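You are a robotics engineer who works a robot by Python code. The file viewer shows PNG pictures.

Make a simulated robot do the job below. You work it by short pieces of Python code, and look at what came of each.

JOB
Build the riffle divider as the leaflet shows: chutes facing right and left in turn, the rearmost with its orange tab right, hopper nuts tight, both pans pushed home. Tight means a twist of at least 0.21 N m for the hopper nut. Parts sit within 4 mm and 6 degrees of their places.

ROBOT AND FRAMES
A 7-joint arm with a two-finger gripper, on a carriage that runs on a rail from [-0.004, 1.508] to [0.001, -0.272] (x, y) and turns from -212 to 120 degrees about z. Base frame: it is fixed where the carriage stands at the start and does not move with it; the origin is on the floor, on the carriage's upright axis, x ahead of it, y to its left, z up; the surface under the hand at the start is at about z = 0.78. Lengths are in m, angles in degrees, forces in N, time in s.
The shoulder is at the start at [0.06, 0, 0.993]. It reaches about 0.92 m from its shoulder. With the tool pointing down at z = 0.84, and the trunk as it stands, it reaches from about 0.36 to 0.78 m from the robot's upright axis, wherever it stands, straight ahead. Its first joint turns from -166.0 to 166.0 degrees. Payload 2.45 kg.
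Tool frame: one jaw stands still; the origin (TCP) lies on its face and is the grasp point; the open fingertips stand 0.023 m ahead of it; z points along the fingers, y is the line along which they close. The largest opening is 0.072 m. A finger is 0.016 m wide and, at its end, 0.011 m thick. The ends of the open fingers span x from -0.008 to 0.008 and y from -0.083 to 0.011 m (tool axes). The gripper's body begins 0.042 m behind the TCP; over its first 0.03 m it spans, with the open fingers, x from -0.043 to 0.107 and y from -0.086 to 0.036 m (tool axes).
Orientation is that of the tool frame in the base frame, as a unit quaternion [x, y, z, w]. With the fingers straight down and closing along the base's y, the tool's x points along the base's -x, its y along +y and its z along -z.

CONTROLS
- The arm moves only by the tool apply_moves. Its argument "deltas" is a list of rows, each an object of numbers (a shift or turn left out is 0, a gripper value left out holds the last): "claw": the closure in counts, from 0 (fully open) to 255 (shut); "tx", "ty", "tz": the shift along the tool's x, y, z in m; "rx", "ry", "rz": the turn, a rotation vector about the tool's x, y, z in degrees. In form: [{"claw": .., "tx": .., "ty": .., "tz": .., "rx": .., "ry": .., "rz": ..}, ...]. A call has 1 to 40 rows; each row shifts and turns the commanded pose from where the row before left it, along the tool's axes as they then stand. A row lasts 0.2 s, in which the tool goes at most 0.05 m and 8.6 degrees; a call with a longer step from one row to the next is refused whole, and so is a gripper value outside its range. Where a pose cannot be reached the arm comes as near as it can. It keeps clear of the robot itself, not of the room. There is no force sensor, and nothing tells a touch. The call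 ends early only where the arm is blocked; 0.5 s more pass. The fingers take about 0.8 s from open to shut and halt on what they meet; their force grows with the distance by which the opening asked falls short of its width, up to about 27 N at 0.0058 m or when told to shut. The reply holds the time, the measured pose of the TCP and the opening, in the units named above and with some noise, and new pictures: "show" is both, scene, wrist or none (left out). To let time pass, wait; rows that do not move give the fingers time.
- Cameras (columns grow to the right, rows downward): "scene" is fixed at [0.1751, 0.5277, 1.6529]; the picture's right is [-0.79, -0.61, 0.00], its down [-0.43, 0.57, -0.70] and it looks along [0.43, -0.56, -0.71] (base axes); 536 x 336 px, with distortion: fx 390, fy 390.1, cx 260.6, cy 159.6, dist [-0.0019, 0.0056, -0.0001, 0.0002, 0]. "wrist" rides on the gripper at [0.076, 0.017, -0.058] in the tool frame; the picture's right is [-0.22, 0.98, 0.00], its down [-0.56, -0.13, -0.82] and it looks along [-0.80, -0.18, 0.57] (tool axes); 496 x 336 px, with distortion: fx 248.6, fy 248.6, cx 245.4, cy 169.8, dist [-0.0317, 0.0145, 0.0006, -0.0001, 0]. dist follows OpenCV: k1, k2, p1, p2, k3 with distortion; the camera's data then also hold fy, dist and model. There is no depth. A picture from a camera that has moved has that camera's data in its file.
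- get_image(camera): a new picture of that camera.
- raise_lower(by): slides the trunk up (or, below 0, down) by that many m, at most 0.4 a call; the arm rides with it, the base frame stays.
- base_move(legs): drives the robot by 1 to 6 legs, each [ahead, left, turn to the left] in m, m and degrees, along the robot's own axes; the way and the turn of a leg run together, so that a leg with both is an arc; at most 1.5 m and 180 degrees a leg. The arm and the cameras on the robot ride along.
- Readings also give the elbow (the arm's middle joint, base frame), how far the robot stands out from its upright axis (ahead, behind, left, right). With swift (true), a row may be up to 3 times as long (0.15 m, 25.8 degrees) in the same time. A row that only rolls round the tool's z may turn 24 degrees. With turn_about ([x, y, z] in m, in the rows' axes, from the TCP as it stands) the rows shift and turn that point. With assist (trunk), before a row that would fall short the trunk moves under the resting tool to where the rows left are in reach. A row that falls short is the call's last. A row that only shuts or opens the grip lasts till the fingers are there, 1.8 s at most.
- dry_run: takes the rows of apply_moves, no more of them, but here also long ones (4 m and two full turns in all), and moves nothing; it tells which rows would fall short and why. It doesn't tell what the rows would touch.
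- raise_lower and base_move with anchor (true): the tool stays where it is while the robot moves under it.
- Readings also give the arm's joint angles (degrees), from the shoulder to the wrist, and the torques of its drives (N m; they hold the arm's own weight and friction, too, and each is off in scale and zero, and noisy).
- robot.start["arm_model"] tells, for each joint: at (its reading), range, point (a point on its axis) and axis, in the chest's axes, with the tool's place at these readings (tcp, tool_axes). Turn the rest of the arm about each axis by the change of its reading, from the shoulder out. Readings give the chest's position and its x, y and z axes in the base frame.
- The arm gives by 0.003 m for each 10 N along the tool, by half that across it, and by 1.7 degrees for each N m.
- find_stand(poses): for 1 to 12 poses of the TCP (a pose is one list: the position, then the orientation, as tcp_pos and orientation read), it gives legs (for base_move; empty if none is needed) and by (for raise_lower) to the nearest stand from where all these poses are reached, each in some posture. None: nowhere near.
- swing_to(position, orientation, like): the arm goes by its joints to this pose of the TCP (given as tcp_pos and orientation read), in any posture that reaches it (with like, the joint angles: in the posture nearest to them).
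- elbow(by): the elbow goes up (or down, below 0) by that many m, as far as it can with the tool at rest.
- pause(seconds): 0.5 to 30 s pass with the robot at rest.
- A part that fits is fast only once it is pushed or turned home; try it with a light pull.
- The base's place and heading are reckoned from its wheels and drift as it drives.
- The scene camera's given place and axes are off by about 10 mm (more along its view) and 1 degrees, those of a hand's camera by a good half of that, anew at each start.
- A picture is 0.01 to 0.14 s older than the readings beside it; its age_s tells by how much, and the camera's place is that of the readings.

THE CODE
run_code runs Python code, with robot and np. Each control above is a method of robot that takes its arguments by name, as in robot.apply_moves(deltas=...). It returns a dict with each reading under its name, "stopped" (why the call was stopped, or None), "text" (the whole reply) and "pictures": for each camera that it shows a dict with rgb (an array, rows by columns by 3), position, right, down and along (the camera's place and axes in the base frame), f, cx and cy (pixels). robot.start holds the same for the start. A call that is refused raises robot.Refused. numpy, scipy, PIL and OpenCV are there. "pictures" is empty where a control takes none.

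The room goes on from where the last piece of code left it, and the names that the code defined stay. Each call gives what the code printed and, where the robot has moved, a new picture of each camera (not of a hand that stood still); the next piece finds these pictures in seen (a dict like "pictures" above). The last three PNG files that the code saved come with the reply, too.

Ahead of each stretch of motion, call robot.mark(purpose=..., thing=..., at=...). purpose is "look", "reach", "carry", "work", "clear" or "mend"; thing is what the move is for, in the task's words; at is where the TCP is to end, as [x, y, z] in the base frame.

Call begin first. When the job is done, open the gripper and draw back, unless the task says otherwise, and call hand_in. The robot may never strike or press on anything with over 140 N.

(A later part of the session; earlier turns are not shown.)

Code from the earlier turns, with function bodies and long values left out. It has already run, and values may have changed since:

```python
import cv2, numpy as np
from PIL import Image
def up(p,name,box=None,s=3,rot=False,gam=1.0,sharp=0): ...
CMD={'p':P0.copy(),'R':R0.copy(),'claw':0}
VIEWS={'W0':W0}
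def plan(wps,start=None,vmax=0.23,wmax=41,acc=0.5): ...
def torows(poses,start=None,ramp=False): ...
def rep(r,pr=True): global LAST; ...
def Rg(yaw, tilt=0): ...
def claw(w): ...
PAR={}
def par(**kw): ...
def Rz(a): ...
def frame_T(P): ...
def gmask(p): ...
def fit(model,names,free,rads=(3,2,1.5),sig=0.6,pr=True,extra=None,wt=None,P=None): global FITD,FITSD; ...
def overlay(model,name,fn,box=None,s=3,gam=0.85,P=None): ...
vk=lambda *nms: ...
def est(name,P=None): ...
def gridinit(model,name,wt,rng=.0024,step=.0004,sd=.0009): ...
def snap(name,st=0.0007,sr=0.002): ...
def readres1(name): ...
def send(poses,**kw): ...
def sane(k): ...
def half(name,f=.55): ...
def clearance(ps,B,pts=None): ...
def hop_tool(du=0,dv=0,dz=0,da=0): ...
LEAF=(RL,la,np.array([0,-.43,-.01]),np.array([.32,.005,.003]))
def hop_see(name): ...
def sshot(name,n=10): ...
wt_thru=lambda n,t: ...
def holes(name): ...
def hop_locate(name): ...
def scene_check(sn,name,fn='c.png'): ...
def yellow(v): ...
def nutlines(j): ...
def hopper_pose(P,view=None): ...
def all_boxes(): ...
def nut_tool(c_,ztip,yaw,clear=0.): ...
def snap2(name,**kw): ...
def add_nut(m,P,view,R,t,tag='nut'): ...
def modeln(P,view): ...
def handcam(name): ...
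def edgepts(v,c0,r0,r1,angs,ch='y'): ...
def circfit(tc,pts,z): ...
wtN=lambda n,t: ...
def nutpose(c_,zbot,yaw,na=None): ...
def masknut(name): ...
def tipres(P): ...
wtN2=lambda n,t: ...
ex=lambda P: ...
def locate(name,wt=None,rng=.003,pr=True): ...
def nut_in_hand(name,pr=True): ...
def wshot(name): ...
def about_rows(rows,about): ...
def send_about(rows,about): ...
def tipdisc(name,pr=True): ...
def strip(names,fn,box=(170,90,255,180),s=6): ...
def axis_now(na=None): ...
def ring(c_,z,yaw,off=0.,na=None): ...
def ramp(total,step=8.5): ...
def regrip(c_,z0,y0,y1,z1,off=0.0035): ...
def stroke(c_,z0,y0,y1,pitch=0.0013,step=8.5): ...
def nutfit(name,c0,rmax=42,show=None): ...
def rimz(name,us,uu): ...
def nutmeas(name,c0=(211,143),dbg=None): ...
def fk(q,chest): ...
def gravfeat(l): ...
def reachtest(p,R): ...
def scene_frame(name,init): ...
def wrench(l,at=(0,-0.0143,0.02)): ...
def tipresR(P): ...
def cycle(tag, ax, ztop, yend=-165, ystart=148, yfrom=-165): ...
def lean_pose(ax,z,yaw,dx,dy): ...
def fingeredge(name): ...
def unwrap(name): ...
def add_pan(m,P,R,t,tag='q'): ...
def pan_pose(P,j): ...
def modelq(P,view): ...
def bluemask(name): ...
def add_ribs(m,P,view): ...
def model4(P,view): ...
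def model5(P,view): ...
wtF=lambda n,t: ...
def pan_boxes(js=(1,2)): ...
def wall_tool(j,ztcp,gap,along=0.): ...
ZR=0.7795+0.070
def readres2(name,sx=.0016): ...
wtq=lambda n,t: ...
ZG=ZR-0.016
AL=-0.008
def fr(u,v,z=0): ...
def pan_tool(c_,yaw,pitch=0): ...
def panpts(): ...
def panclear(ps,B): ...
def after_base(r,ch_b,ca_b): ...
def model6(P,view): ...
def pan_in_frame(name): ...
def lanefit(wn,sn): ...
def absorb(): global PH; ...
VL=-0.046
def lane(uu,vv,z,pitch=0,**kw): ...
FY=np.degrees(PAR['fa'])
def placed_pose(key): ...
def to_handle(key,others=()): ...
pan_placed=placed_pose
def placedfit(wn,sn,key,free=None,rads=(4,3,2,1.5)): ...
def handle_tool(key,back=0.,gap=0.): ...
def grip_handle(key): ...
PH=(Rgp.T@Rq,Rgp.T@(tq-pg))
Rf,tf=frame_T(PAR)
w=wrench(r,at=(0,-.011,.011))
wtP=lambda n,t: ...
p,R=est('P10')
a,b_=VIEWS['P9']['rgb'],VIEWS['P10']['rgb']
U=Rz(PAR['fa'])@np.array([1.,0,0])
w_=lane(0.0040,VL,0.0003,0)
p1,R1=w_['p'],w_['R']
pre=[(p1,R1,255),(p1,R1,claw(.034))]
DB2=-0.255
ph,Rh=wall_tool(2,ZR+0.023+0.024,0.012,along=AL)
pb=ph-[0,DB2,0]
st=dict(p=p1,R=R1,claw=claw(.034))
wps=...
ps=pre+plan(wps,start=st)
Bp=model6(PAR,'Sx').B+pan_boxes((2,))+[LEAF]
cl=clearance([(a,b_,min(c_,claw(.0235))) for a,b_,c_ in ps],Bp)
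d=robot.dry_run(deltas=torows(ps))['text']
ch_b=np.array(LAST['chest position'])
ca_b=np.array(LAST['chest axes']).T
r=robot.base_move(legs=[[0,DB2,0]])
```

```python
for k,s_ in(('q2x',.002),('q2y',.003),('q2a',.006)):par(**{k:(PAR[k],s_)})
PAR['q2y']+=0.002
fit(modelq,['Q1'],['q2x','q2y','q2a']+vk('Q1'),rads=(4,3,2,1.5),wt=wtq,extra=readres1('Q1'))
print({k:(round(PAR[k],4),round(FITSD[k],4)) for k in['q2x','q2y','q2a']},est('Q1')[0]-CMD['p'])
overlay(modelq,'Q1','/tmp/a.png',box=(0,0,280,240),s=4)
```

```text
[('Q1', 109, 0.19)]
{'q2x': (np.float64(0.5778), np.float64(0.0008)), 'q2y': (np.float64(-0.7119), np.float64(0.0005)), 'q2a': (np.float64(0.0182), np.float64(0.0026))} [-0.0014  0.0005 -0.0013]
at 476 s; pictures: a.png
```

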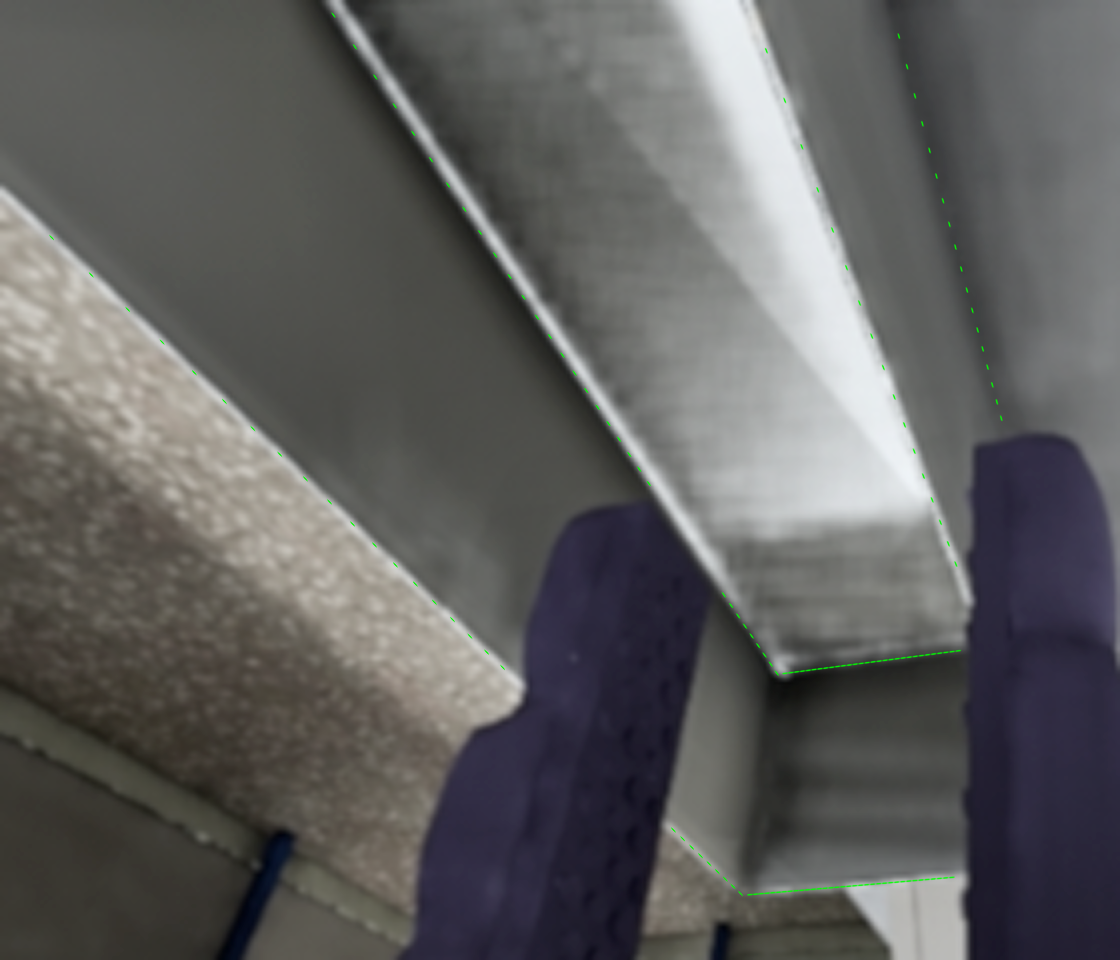

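```python
half('Q1',0.8)
pg,Rp=wall_tool(2,ZG,0.0008,along=AL);pa,_=wall_tool(2,ZG+0.012,0.005,along=AL)
robot.mark(purpose='reach',thing='second pan',at=[float(x) for x in pg])
ps=plan([dict(p=pa,R=Rp,claw=claw(0.018),v=0.1,blend=0.008),dict(p=pg,R=Rp,claw=claw(0.012),v=0.05)])
ps+=[ps[-1],(pg,Rp,255)]
r=send(ps);print(np.round(wrench(r,at=(0,0,0)),2))
snap('Q2');VIEWS['Q2']['pans']=(2,)
a,b_=VIEWS['P2']['rgb'],VIEWS['Q2']['rgb'];Image.fromarray(cv2.resize(np.dstack([a[...,1],b_[...,1],b_[...,1]]),None,fx=2,fy=2,interpolation=cv2.INTER_CUBIC)).save('/tmp/a.png')
assert 0.001<r['grip_width']<0.006
PH=(np.diag([-1.,1,-1]),np.array([-0.009,-0.0418,r['tcp_pos'][2]/2+ZG/2-0.7795]));print(PH[1])
for i in range(6):par(**{'ph%d'%i:(0,.001 if i<3 else .006)})
VL=0.046;DB=0.345
pre_,Rpre=pan_tool(fr(-0.325,VL,0.7795+0.022),FY);pb=pre_-[0,DB,0];print(pre_,pb)
ps=plan([dict(p=CMD['p']+[-0.003,0,0.024],v=0.08,blend=0.012),dict(p=pb,R=Rpre,v=0.16)],acc=0.35)
VIEWS['Sx']['placed']=('a',);Bf=model6(PAR,'Sx').B;VIEWS['Sx'].pop('placed');print(panclear(ps,Bf+[LEAF]),panclear([(pb+[0,d,0],Rpre,255) for d in np.linspace(0,DB+.01,12)],Bf))
d=robot.dry_run(deltas=torows(ps))['text'];print(d);assert 'every row' in d
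robot.mark(purpose='carry',thing='second pan',at=[float(x) for x in pan_tool(fr(-0.228,VL,0.7845),FY)[0]])
r=send(ps);print(np.round(wrench(r,at=(0,0,0)),2))
snap('Q3');a,b_=VIEWS['Q2']['rgb'],VIEWS['Q3']['rgb'];Image.fromarray(cv2.resize(np.dstack([a[...,1],b_[...,1],b_[...,1]]),None,fx=2,fy=2,interpolation=cv2.INTER_CUBIC)).save('/tmp/b.png')
```

```text
t 478.3 tcp [ 0.5689 -0.6707  0.8341] err mm [-0.1 -1.3  0.6] rot err [ 0.11  0.23 -0.24] grip 0.0026 stopped None
   q [58.0, 84.1, 48.4, 45.4, -76.6, 78.9, -46.0] tau [-0.83, -31.91, 4.67, -4.63, 0.01, 0.06, -0.02]
[-0.07  0.36 -0.68 -0.02  0.1  -0.01]
[-0.009  -0.0418  0.0543]
[ 0.3182 -0.1313  0.8558] [ 0.3182 -0.4763  0.8558]
[59, 68, 89, 112, 135, 159, 182, 206, 219, 197, 178, 169, 166] [166, 136, 108, 83, 64, 56, 45, 38, 31, 25, 25, 21]
every row is in reach
t 481.3 tcp [ 0.3189 -0.4763  0.8571] err mm [ 0.7 -0.   1.3] rot err [-0.01  0.11  0.01] grip 0.0026 stopped None
   q [85.4, 60.7, 48.7, 129.3, -101.2, 47.8, 7.6] tau [-0.44, -22.31, 6.21, -1.45, -0.01, 0.08, -0.07]
[ 0.5  -0.99  3.01  0.11  0.11  0.03]
at 481 s; pictures: scene, wrist, a.png, b.png
```

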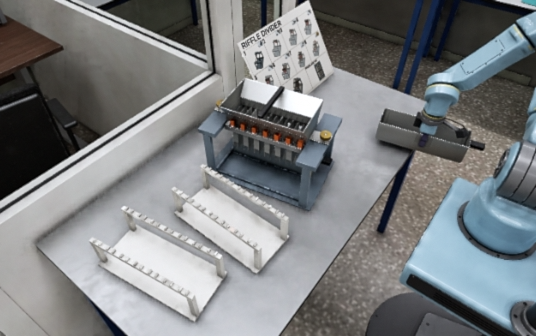

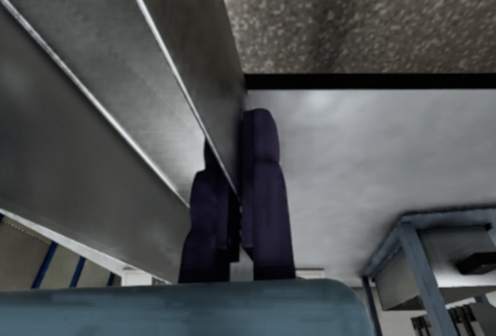

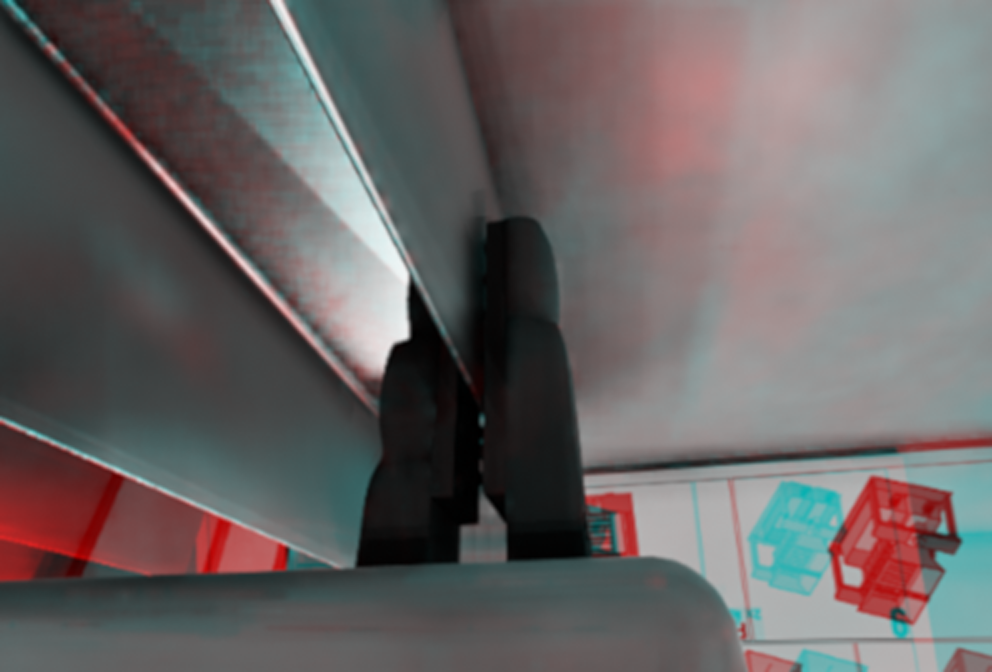

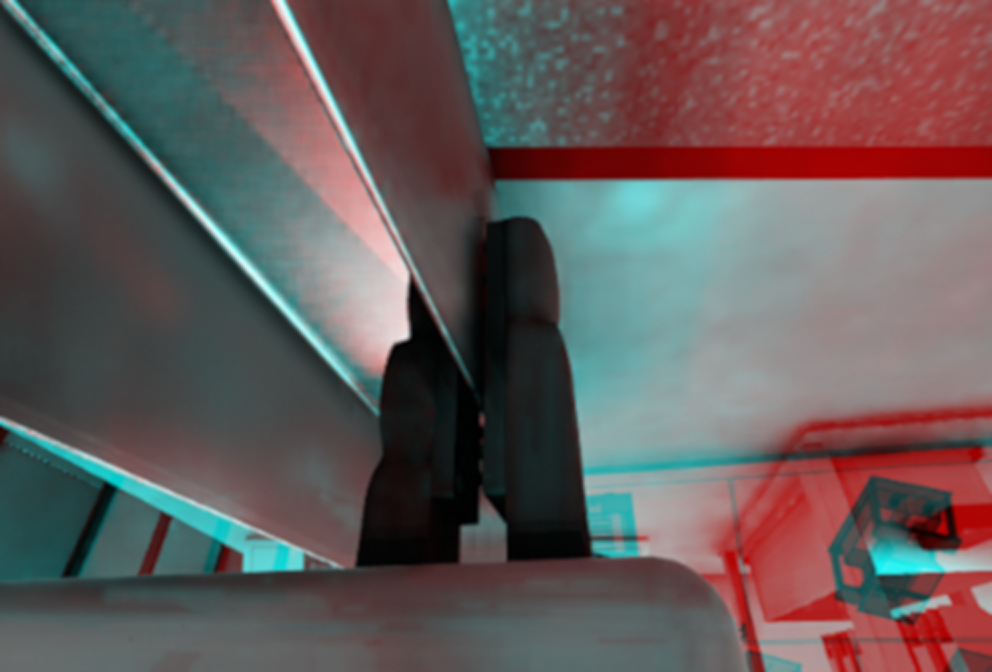

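```python
ch_b=np.array(LAST['chest position']);ca_b=np.array(LAST['chest axes']).T
r=robot.base_move(legs=[[0,DB,0]]);after_base(r,ch_b,ca_b);print(r['robot x, y, heading'],r['chest position'])
wshot('Q4');sshot('Sq4');VIEWS['Sq4']['onframe']=True;VIEWS['Q4']['pheld']=True;VIEWS['Sq4']['pheld']='Q4'
for n in('Q4','Sq4'):VIEWS[n]['placed']=('a',)
lanefit('Q4','Sq4');print(est('Q4')[0]-CMD['p'])
overlay(model6,'Q4','/tmp/a.png',s=3);overlay(model6,'Sq4','/tmp/b.png',box=(260,120,450,260),s=6)
```

```text
t 483.7 tcp [ 0.3172 -0.14    0.857 ] err mm [ 2.7 -0.2  1.2] rot err [-0.01  0.11 -0.02] grip 0.0026 stopped None
   q [85.4, 60.8, 48.6, 129.1, -101.2, 47.8, 7.4] tau [-0.57, -21.92, 6.33, -0.67, -0.18, -0.02, 0.01]
[-0.0021, 0.1431, -0.1] [-0.002, 0.1433, 1.1074]
[('Q4', 195, 0.33), ('Sq4', 538, 0.29)]
frame [np.float64(0.6629), np.float64(-0.1481), np.float64(0.2093)] in hand [ 0.0009  0.0001 -0.0006 -0.003  -0.0024  0.0022] scene dv [-0.0008 -0.0001 -0.0001  0.0001 -0.0003 -0.0004]
pan centre u,v,z above plate [-0.3288  0.0374  0.0167] roll,pitch,yaw [-0.12 -0.08 -0.01]
 rear corners [array([-0.194 ,  0.0793,  0.0168]), array([-0.194 , -0.0046,  0.0169])]
[ 0.0026 -0.0009  0.0011]
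at 484 s; pictures: scene, wrist, a.png, b.png
```

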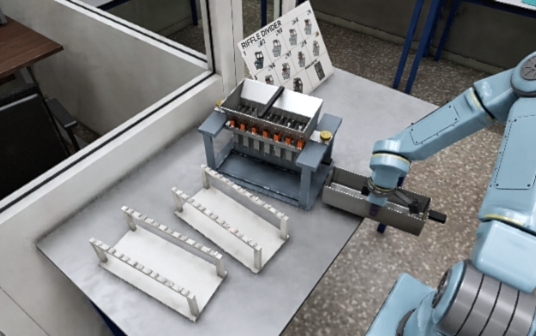

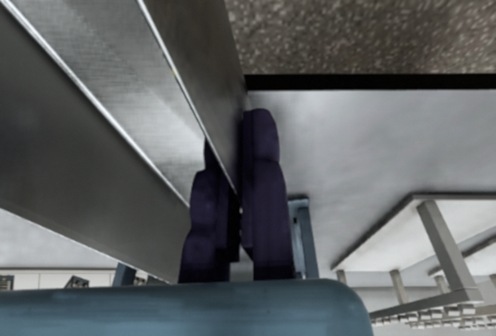

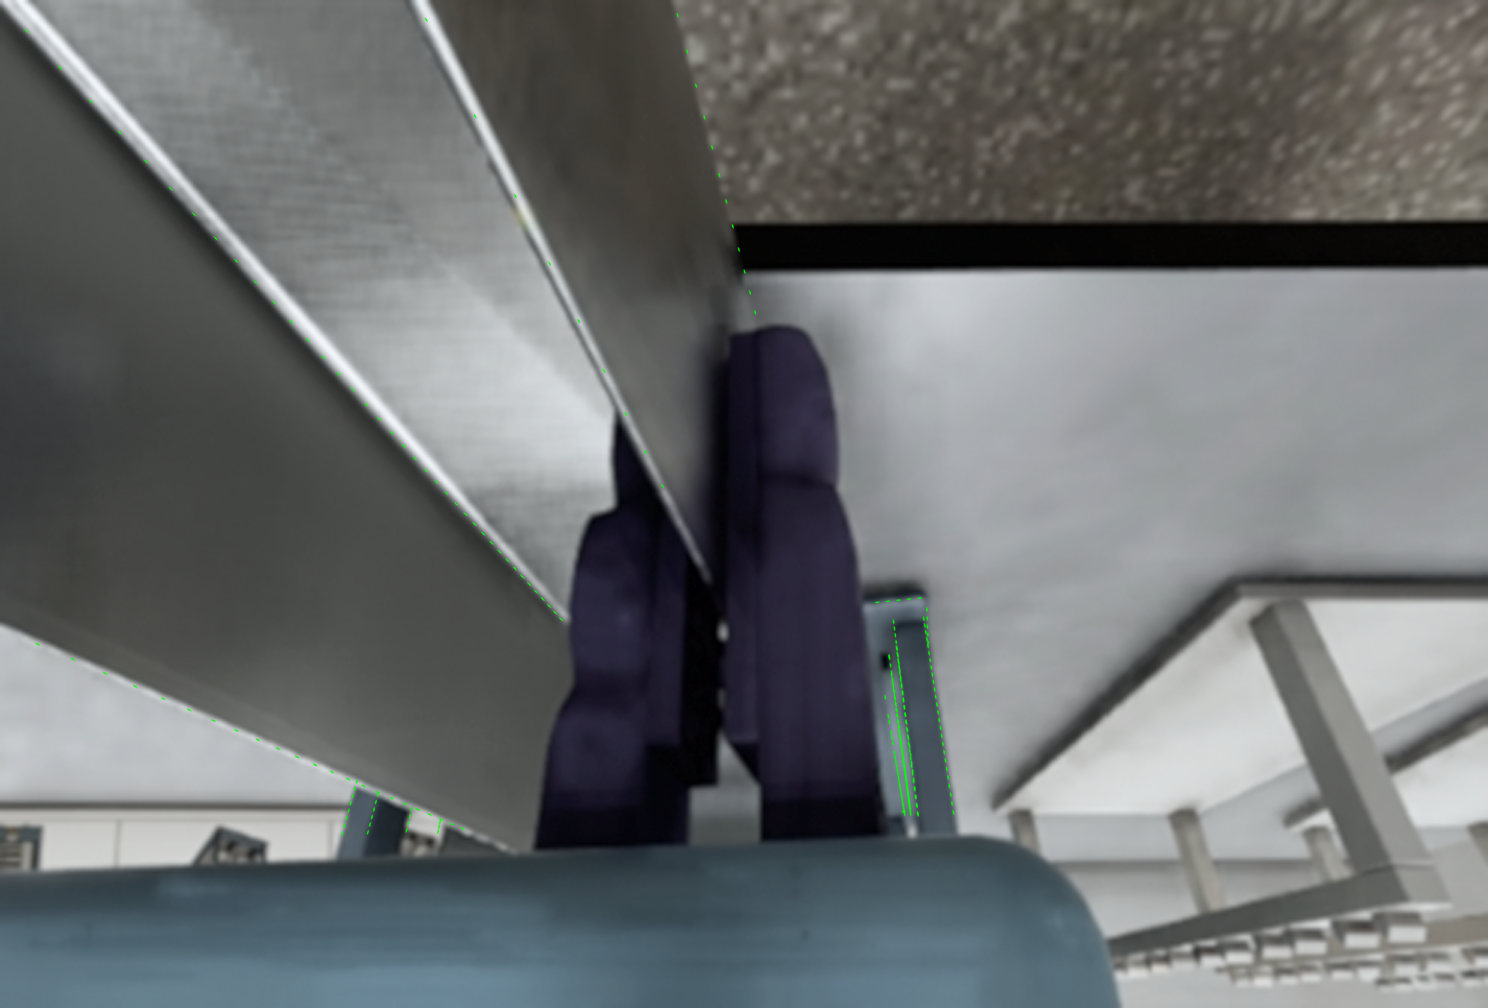

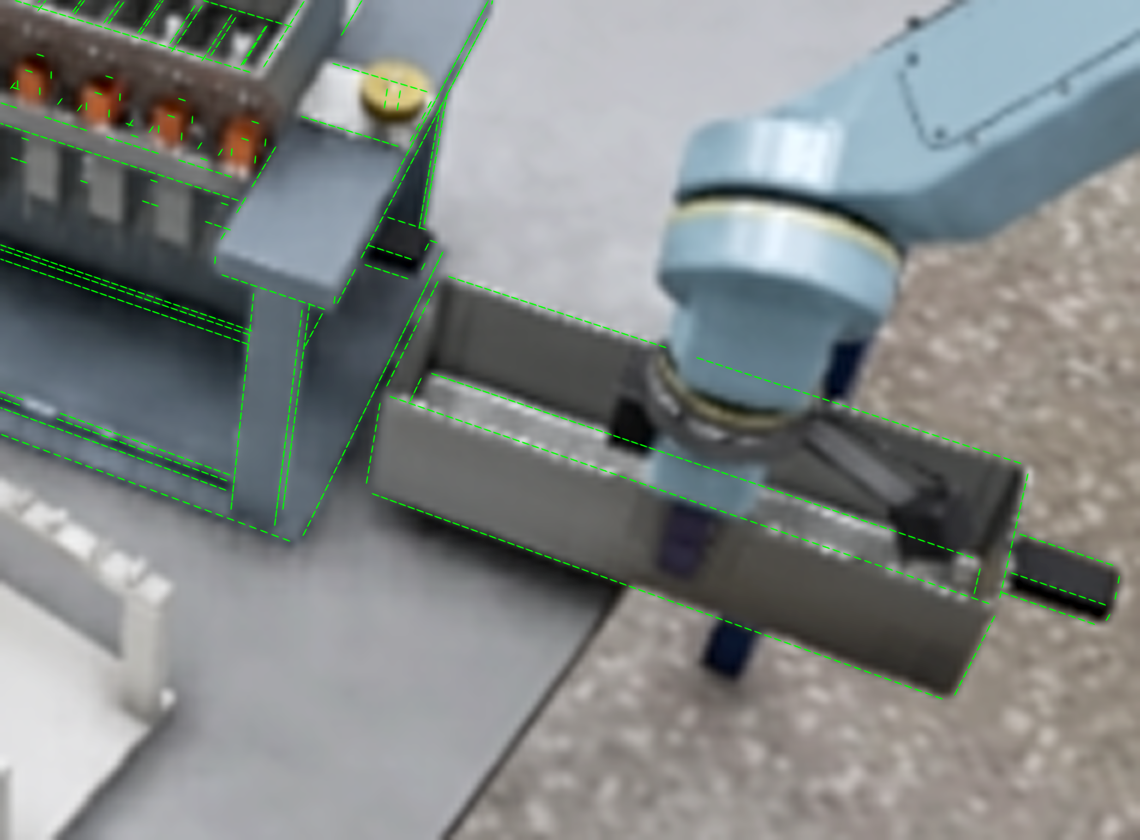

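```python
absorb();half('Q4',0.9);FY=np.degrees(PAR['fa'])
wps=[lane(-0.308,VL,0.0125,v=0.06,blend=0.008),lane(-0.28,VL,0.0095,v=0.07,blend=0.012),lane(-0.245,VL,0.007,0.5,v=0.05,blend=0.008),lane(-0.229,VL,0.002,1.8,v=0.03,blend=0.003),lane(-0.228,VL,-0.0021,2.5,v=0.02)]
ps=plan(wps);VIEWS['Sx']['placed']=('a',);Bf=model6(PAR,'Sx').B;VIEWS['Sx'].pop('placed');cl=clearance(ps,Bf);print(len(ps),panclear(ps,Bf),cl)
d=robot.dry_run(deltas=torows(ps))['text'];print(d);assert 'every row' in d and min(c[0] for c in cl)>=7
robot.mark(purpose='carry',thing='second pan',at=[float(x) for x in ps[-1][0]])
r=send(ps+[ps[-1]]*2);print(np.round(wrench(r,at=(0,0,0)),2))
wshot('Q5');sshot('Sq5');VIEWS['Sq5']['onframe']=True;VIEWS['Q5']['pheld']=True;VIEWS['Sq5']['pheld']='Q5'
for n in('Q5','Sq5'):VIEWS[n]['placed']=('a',)
Rl,tl=lanefit('Q5','Sq5');print(est('Q5')[0]-CMD['p'])
overlay(model6,'Q5','/tmp/a.png',s=2);overlay(model6,'Sq5','/tmp/b.png',box=(240,110,430,245),s=7)
```

```text
12 [20, 14, 10, 10, 7, 3, 3, 3, 2, 2, 2, 0] [(96, 155), (85, 145), (73, 133), (60, 120), (49, 109), (40, 100), (31, 91), (22, 83), (16, 76), (11, 70), (8, 65), (8, 63)]
every row is in reach
t 486.5 tcp [ 0.4134 -0.112   0.8382] err mm [ 1.7 -0.1  0.4] rot err [-0.3  -0.1  -0.04] grip 0.0026 stopped None
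   q [73.6, 66.6, 50.1, 119.5, -100.0, 49.8, 11.5] tau [-1.39, -22.41, 5.14, -1.27, 0.0, 0.3, -0.08]
[ 1.12  0.14 -5.13 -0.22  0.43  0.04]
[('Q5', 159, 0.18), ('Sq5', 505, 0.28)]
frame [np.float64(0.6633), np.float64(-0.1482), np.float64(0.2076)] in hand [ 0.0003 -0.0002  0.0001 -0.002  -0.0006 -0.0003] scene dv [-0.0006 -0.0002  0.      0.0001 -0.0004 -0.0003]
pan centre u,v,z above plate [-0.2273  0.0453 -0.0018] roll,pitch,yaw [-0.34 -2.62  0.13]
 rear corners [array([-0.0927,  0.0875,  0.0041]), array([-0.0925,  0.0036,  0.0046])]
[0.0012 0.0002 0.0003]
at 487 s; pictures: scene, wrist, a.png, b.png
```

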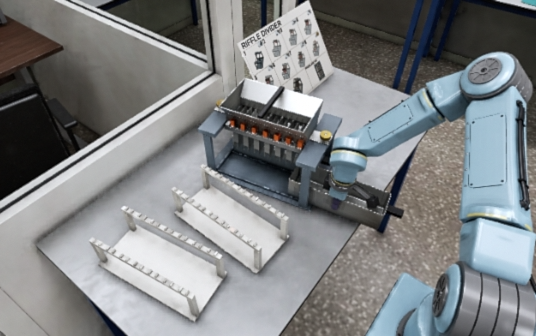

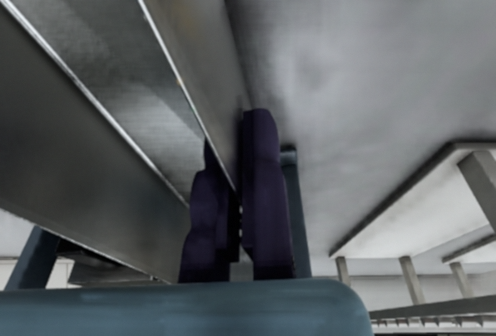

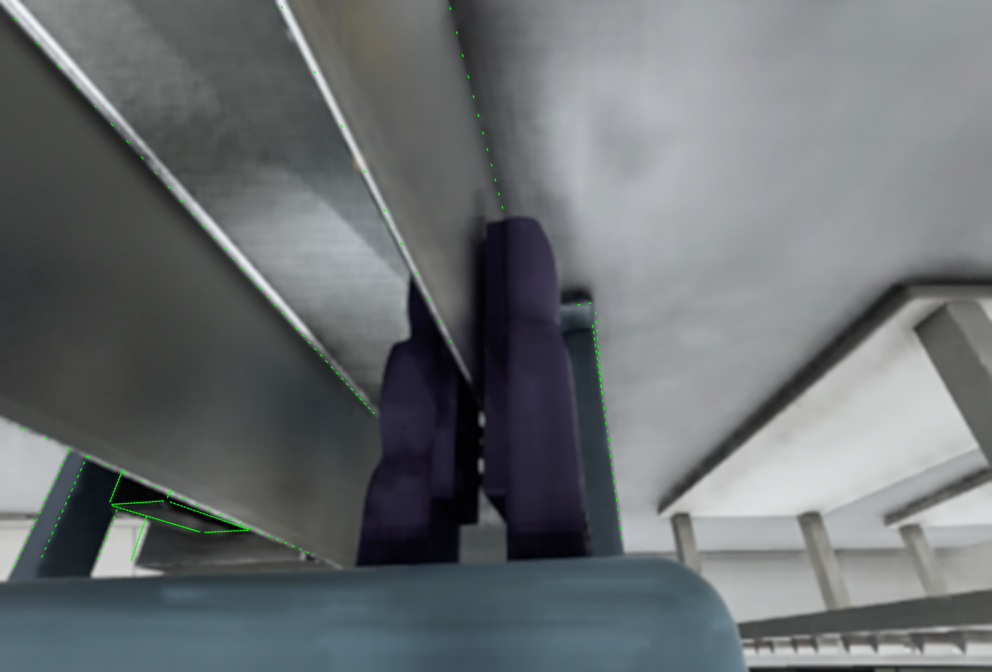

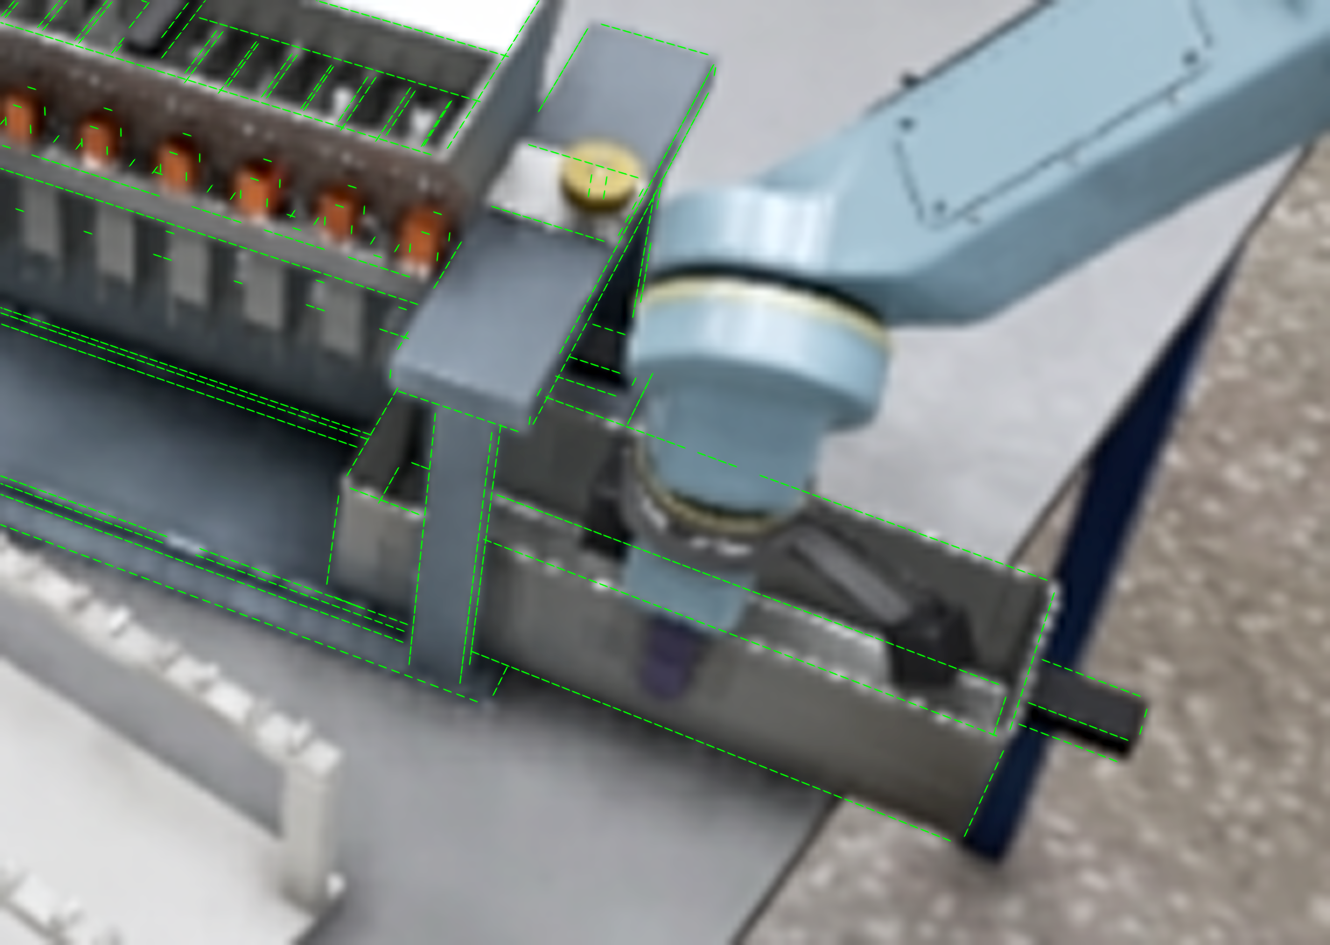

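```python
assert not any(k in PAR for k in('pbu','pbv','pbz','pba','pbp'))
absorb();half('Q5',0.8);FY=np.degrees(PAR['fa'])
par(pbu=(-0.2273,.002),pbv=(0.0455,.002),pbz=(-0.002,.001),pba=(0,.01),pbp=(np.radians(2.5),.004))
ps,Bp=to_handle('pb',others=('a',));cl=clearance(ps,Bp);print(len(ps),cl,ps[-1][0])
d=robot.dry_run(deltas=torows(ps))['text'];print(d);assert 'every row' in d and min(c[0] for c in cl[1:])>=9
robot.mark(purpose='reach',thing="second pan's handle",at=[float(x) for x in ps[-1][0]])
r=send(ps+[ps[-1]]*2)
wshot('Q6');sshot('Sq6');VIEWS['Sq6']['onframe']=True
for n in('Q6','Sq6'):VIEWS[n]['placed']=('a','pb')
placedfit('Q6','Sq6','pb')
overlay(model6,'Q6','/tmp/a.png',s=3,gam=.7);overlay(model6,'Sq6','/tmp/b.png',box=(260,120,450,260),s=6)
```

```text
11 [(8, 0), (10, 3), (22, 5), (49, 20), (79, 22), (80, 22), (83, 27), (80, 24), (73, 13), (69, 9), (68, 9)] [ 0.2336 -0.1723  0.8564]
every row is in reach
t 490.3 tcp [ 0.2334 -0.1726  0.8549] err mm [-0.2 -0.3 -1.5] rot err [ 0.2   0.22 -0.13] grip 0.0416 stopped None
   q [117.0, 66.7, 40.5, 132.9, -98.2, -9.9, -2.8] tau [-0.69, -21.08, 5.26, 0.94, -0.12, -0.87, -0.14]
[('Q6', 473, 0.27), ('Sq6', 507, 0.3)]
{'pbu': (np.float64(-0.2266), np.float64(0.0004)), 'pbv': (np.float64(0.045), np.float64(0.0006)), 'pbz': (np.float64(-0.0016), np.float64(0.0004)), 'pba': (np.float64(-0.0072), np.float64(0.0036)), 'pbp': (np.float64(0.0428), np.float64(0.0021))} seen-cmd [-0.0009 -0.0006 -0.0006]
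at 490 s; pictures: scene, wrist, a.png, b.png
```

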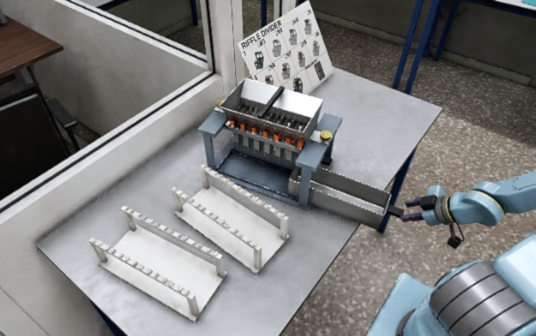

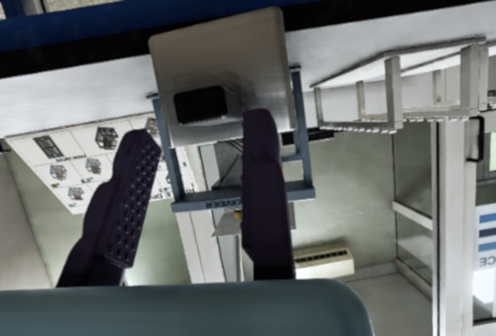

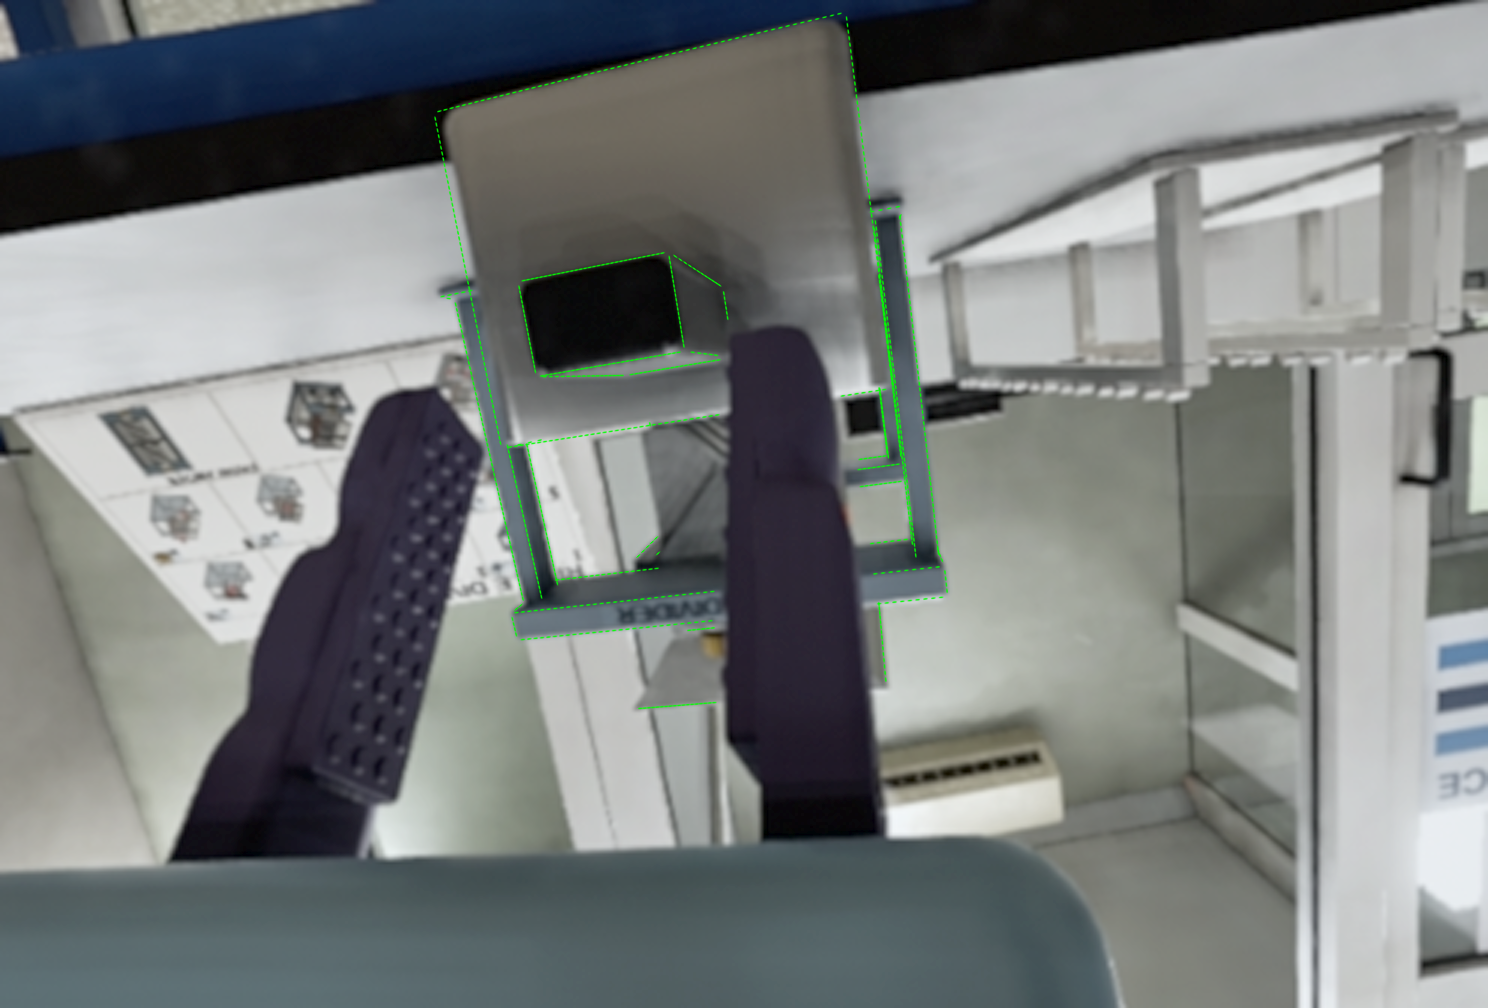

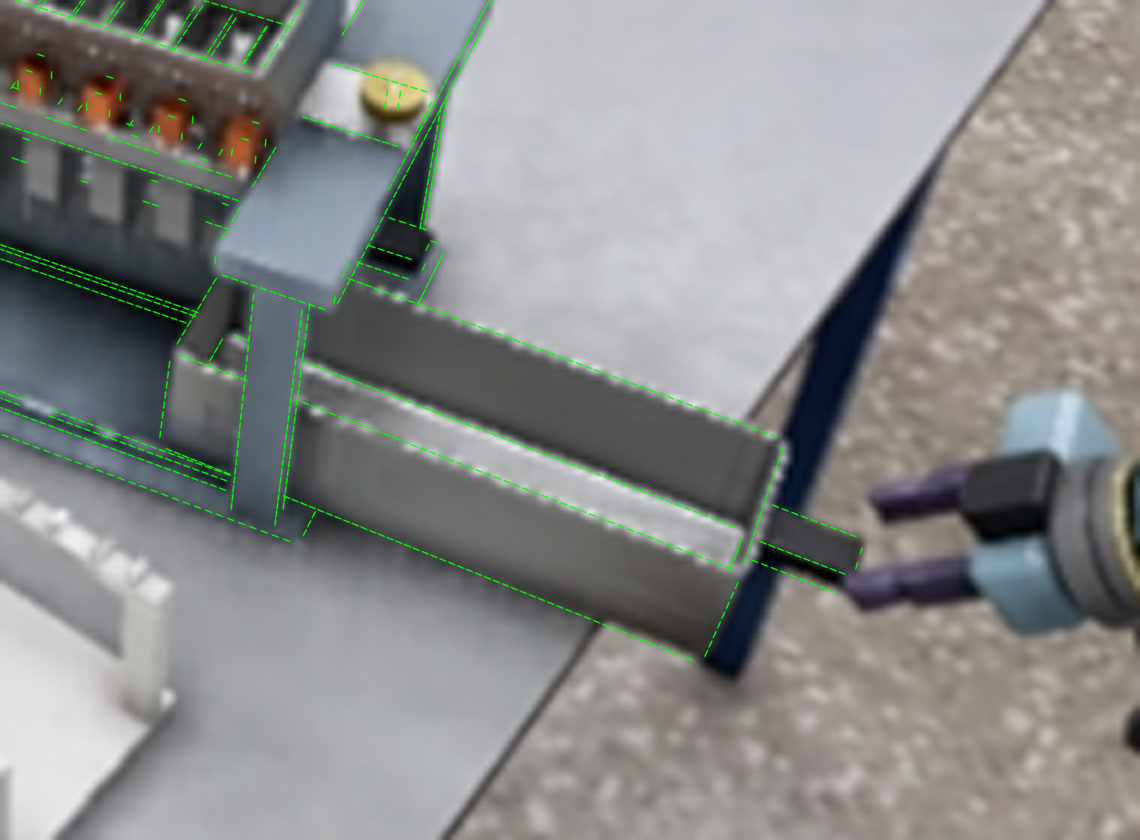

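```python
half('Q6',0.7)
ps=grip_handle('pb');d=robot.dry_run(deltas=torows(ps))['text'];print(d);assert 'every row' in d
robot.mark(purpose='reach',thing="second pan's handle",at=[float(x) for x in ps[-1][0]])
r=send(ps);print(np.round(wrench(r,at=(0,-.011,.011)),2));assert 0.02<r['grip_width']<0.026
Rq,tq=pan_placed('pb');pg,Rgp=handle_tool('pb');PH=(Rgp.T@Rq,Rgp.T@(tq-pg))
wps=[lane(-0.213,VL,0.0002,0.3,v=0.05,blend=0.008),lane(-0.17,VL,0.0003,0.1,v=0.08,blend=0.02),lane(-0.012,VL,0.0004,0,v=0.09,blend=0.008),lane(0.001,VL,0.0005,0,v=0.025)]
ps=plan(wps,acc=0.3);VIEWS['Sx']['placed']=('a',);Bf=model6(PAR,'Sx').B;VIEWS['Sx'].pop('placed')
cl=clearance([(a,b_,claw(.0235)) for a,b_,c_ in ps+[(lane(0.004,VL,0)['p'],ps[-1][1],0)]],Bf);print(len(ps),cl)
d=robot.dry_run(deltas=torows(ps))['text'];print(d);assert 'every row' in d and min(c[0] for c in cl)>=6
robot.mark(purpose='work',thing='second pan',at=[float(x) for x in lane(0.003,VL,0)['p']])
r=send(ps);w=wrench(r,at=(0,-.011,.011));print(np.round(w,2))
if w[0]<7:
    ps=plan([lane(0.0078,VL,0.0007,0,v=0.018)]);r=send(ps+[ps[-1]]);w=wrench(r,at=(0,-.011,.011));print(np.round(w,2))
wshot('Q7');sshot('Sq7');VIEWS['Sq7']['onframe']=True
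par(pbu=(0.002,.003),pbv=(VL,.002),pbz=(0,.0005),pba=(0,.01),pbp=(0,.003))
for n in('Q7','Sq7'):VIEWS[n]['placed']=('a','pb')
placedfit('Q7','Sq7','pb')
Rf,tf=frame_T(PAR);p,R=est('Q7');print('pan centre by hand pose',Rf.T@(p+R@PH[1]-tf))
overlay(model6,'Q7','/tmp/a.png',s=3,gam=.7);overlay(model6,'Sq7','/tmp/b.png',box=(190,90,380,240),s=6)
```

```text
every row is in reach
t 492.2 tcp [ 0.258  -0.1751  0.8372] err mm [ 0.6 -1.1  0.6] rot err [-0.    0.04 -0.07] grip 0.0237 stopped None
   q [113.4, 70.6, 40.2, 130.8, -75.4, -9.4, -25.5] tau [-0.21, -21.0, 5.6, 1.04, 0.04, -0.79, -0.14]
[-0.04 -0.43 -1.27 -0.13 -0.1  -0.13]
17 [(229, 206), (219, 199), (205, 186), (190, 172), (175, 157), (159, 142), (143, 126), (127, 111), (111, 96), (95, 82), (79, 68), (62, 53), (45, 40), (28, 31), (17, 29), (13, 29), (10, 29), (8, 29)]
every row is in reach
t 495.9 tcp [ 0.4825 -0.128   0.8477] err mm [-0.  -0.5  1.4] rot err [0.01 0.18 0.05] grip 0.0237 stopped None
   q [71.4, 64.2, 33.6, 119.1, -34.3, -22.2, -26.3] tau [-1.22, -21.76, 5.19, -0.9, -0.06, -0.74, -0.18]
[ 2.1   0.94 -4.09 -0.22 -0.16 -0.15]
t 496.8 tcp [ 0.485  -0.1263  0.8475] err mm [-4.2 -0.2  1. ] rot err [0.02 0.07 0.05] grip 0.0237 stopped None
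   q [70.9, 64.2, 33.6, 118.8, -33.8, -22.3, -26.2] tau [-3.02, -22.73, 7.35, -1.77, -0.25, -1.33, -0.08]
[ 6.54  1.88 -2.77 -0.01 -0.2  -0.13]
[('Q7', 361, 0.41), ('Sq7', 437, 0.29)]
{'pbu': (np.float64(0.0012), np.float64(0.0004)), 'pbv': (np.float64(0.046), np.float64(0.0008)), 'pbz': (np.float64(0.0001), np.float64(0.0003)), 'pba': (np.float64(0.0002), np.float64(0.0063)), 'pbp': (np.float64(-0.0051), np.float64(0.0018))} seen-cmd [-0.0042 -0.0009  0.0011]
pan centre by hand pose [0.0035 0.0461 0.7884]
at 497 s; pictures: scene, wrist, a.png, b.png
```

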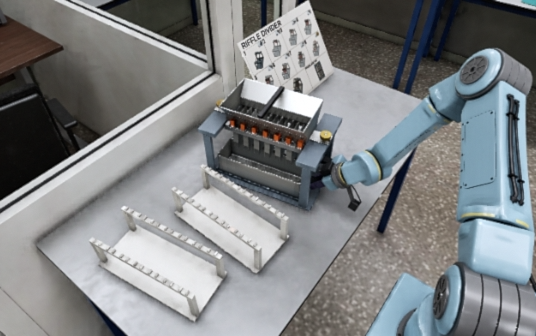

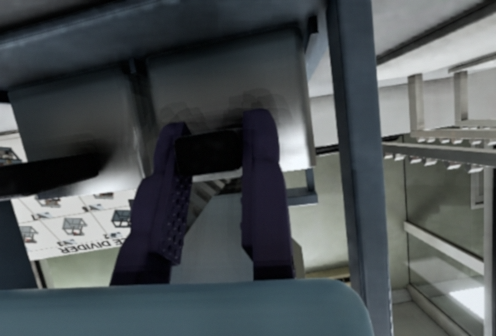

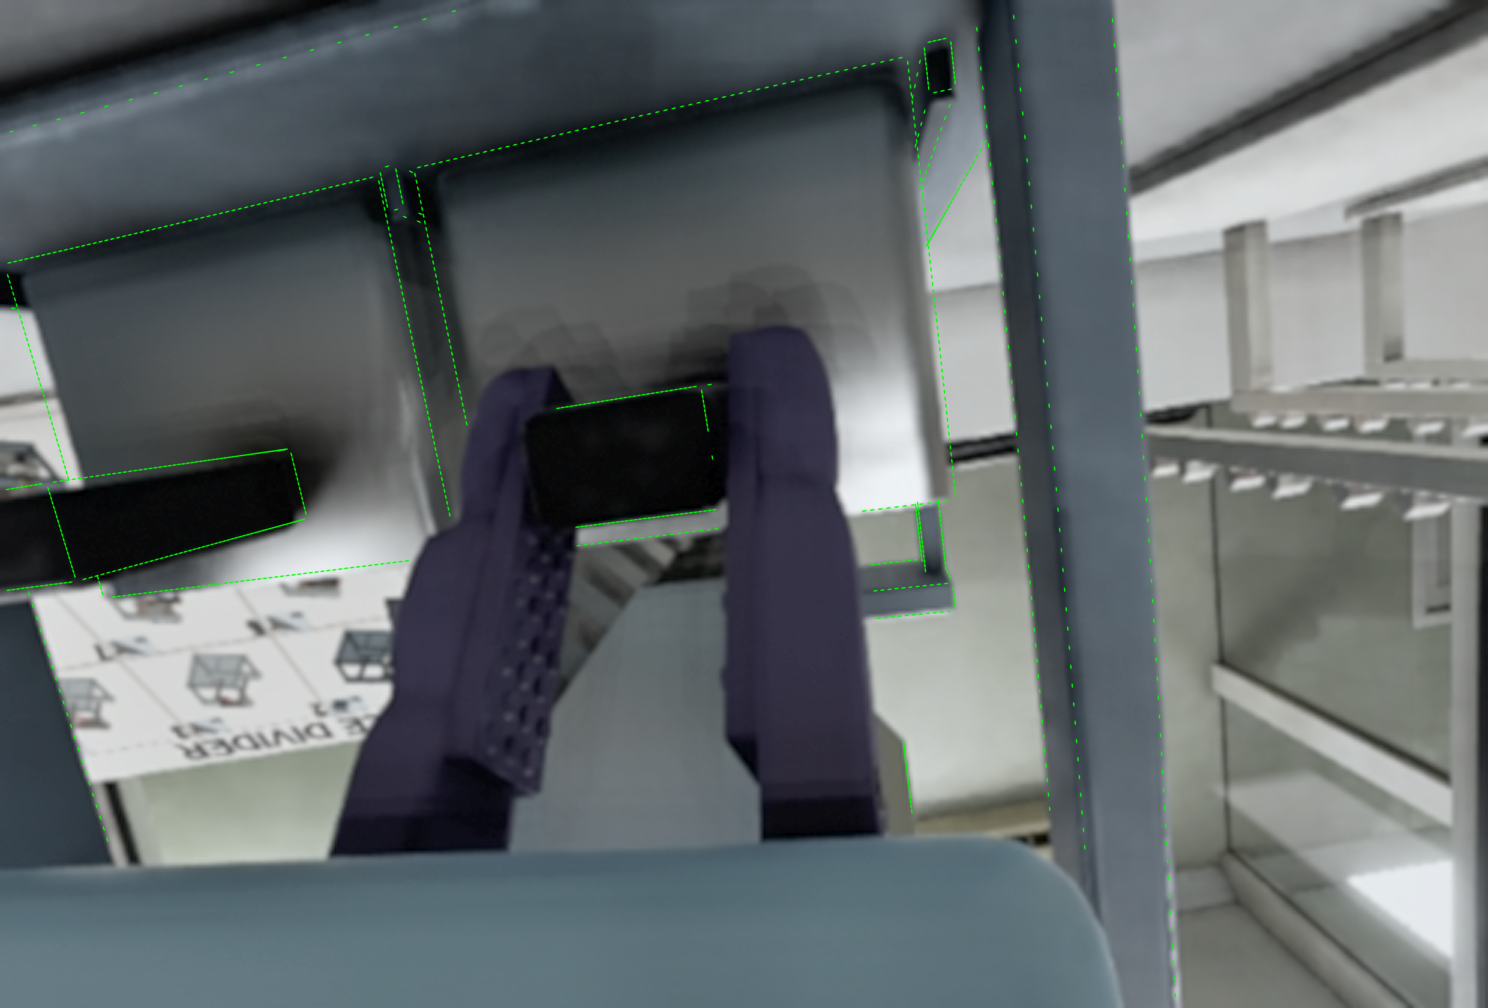

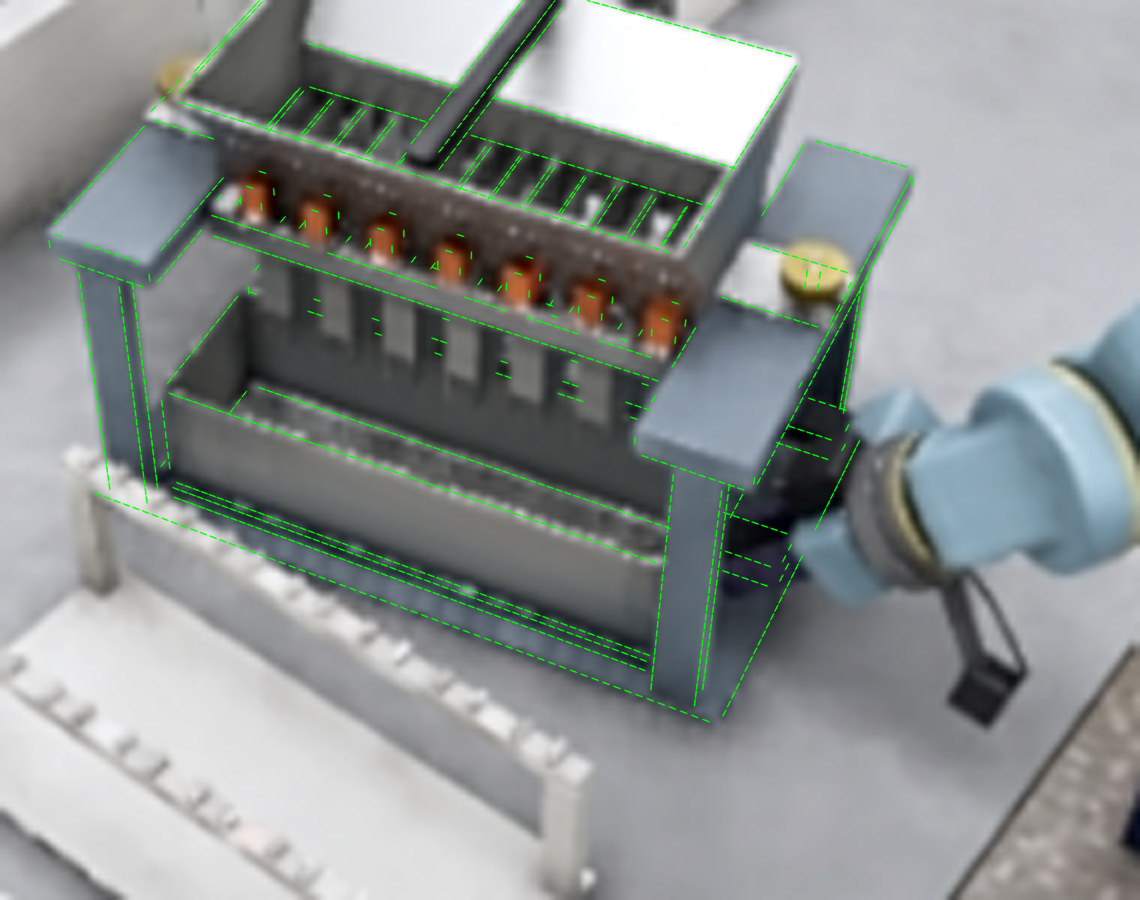

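```python
U=Rz(PAR['fa'])@np.array([1.,0,0]);w_=lane(0.0045,VL,0.0007,0);p1,R1=w_['p'],w_['R']
pre=[(p1,R1,255),(p1,R1,claw(.034))]
st=dict(p=p1,R=R1,claw=claw(.034))
pe=p1-U*0.135+[0,0,0.10]
wps=[dict(p=p1+R1@[0,0.004,0]-U*0.006,v=0.06,blend=0.004),dict(p=p1+R1@[0,0.004,0]-U*0.07+[0,0,0.022],blend=0.03),dict(p=pe,R=Rg(FY,36),claw=0)]
ps=pre+plan(wps,start=st);VIEWS['Sx']['placed']=('a','pb');Bp=model6(PAR,'Sx').B;VIEWS['Sx'].pop('placed')
cl=clearance([(a,b_,min(c_,claw(.0235))) for a,b_,c_ in ps],Bp);print(len(ps),cl)
d=robot.dry_run(deltas=torows(ps))['text'];print(d);assert 'every row' in d and min(c[0] for c in cl[3:])>=12
robot.mark(purpose='clear',thing='second pan',at=[float(x) for x in pe])
r=send(ps+[ps[-1]]*2)
wshot('Z1');sshot('Sz1');VIEWS['Sz1']['onframe']=True
for n in('Z1','Sz1'):VIEWS[n]['placed']=('a','pb')
up(VIEWS['Z1'],'/tmp/a.png',s=3,rot=True,gam=.8);up(VIEWS['Sz1'],'/tmp/b.png',box=(180,60,370,230),s=6,gam=.85)
```

```text
9 [(8, 0), (8, 0), (12, 4), (32, 4), (59, 33), (83, 72), (105, 97), (121, 107), (127, 111)]
every row is in reach
t 499.3 tcp [ 0.3548 -0.1553  0.9466] err mm [ 0.9 -0.7  0.1] rot err [ 0.1  -0.06  0.08] grip 0.0722 stopped None
   q [96.1, 49.6, 47.7, 132.1, -50.5, -0.7, -25.0] tau [-0.28, -19.1, 5.62, -2.45, -0.01, -0.54, -0.2]
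at 499 s; pictures: scene, wrist, a.png, b.png
```

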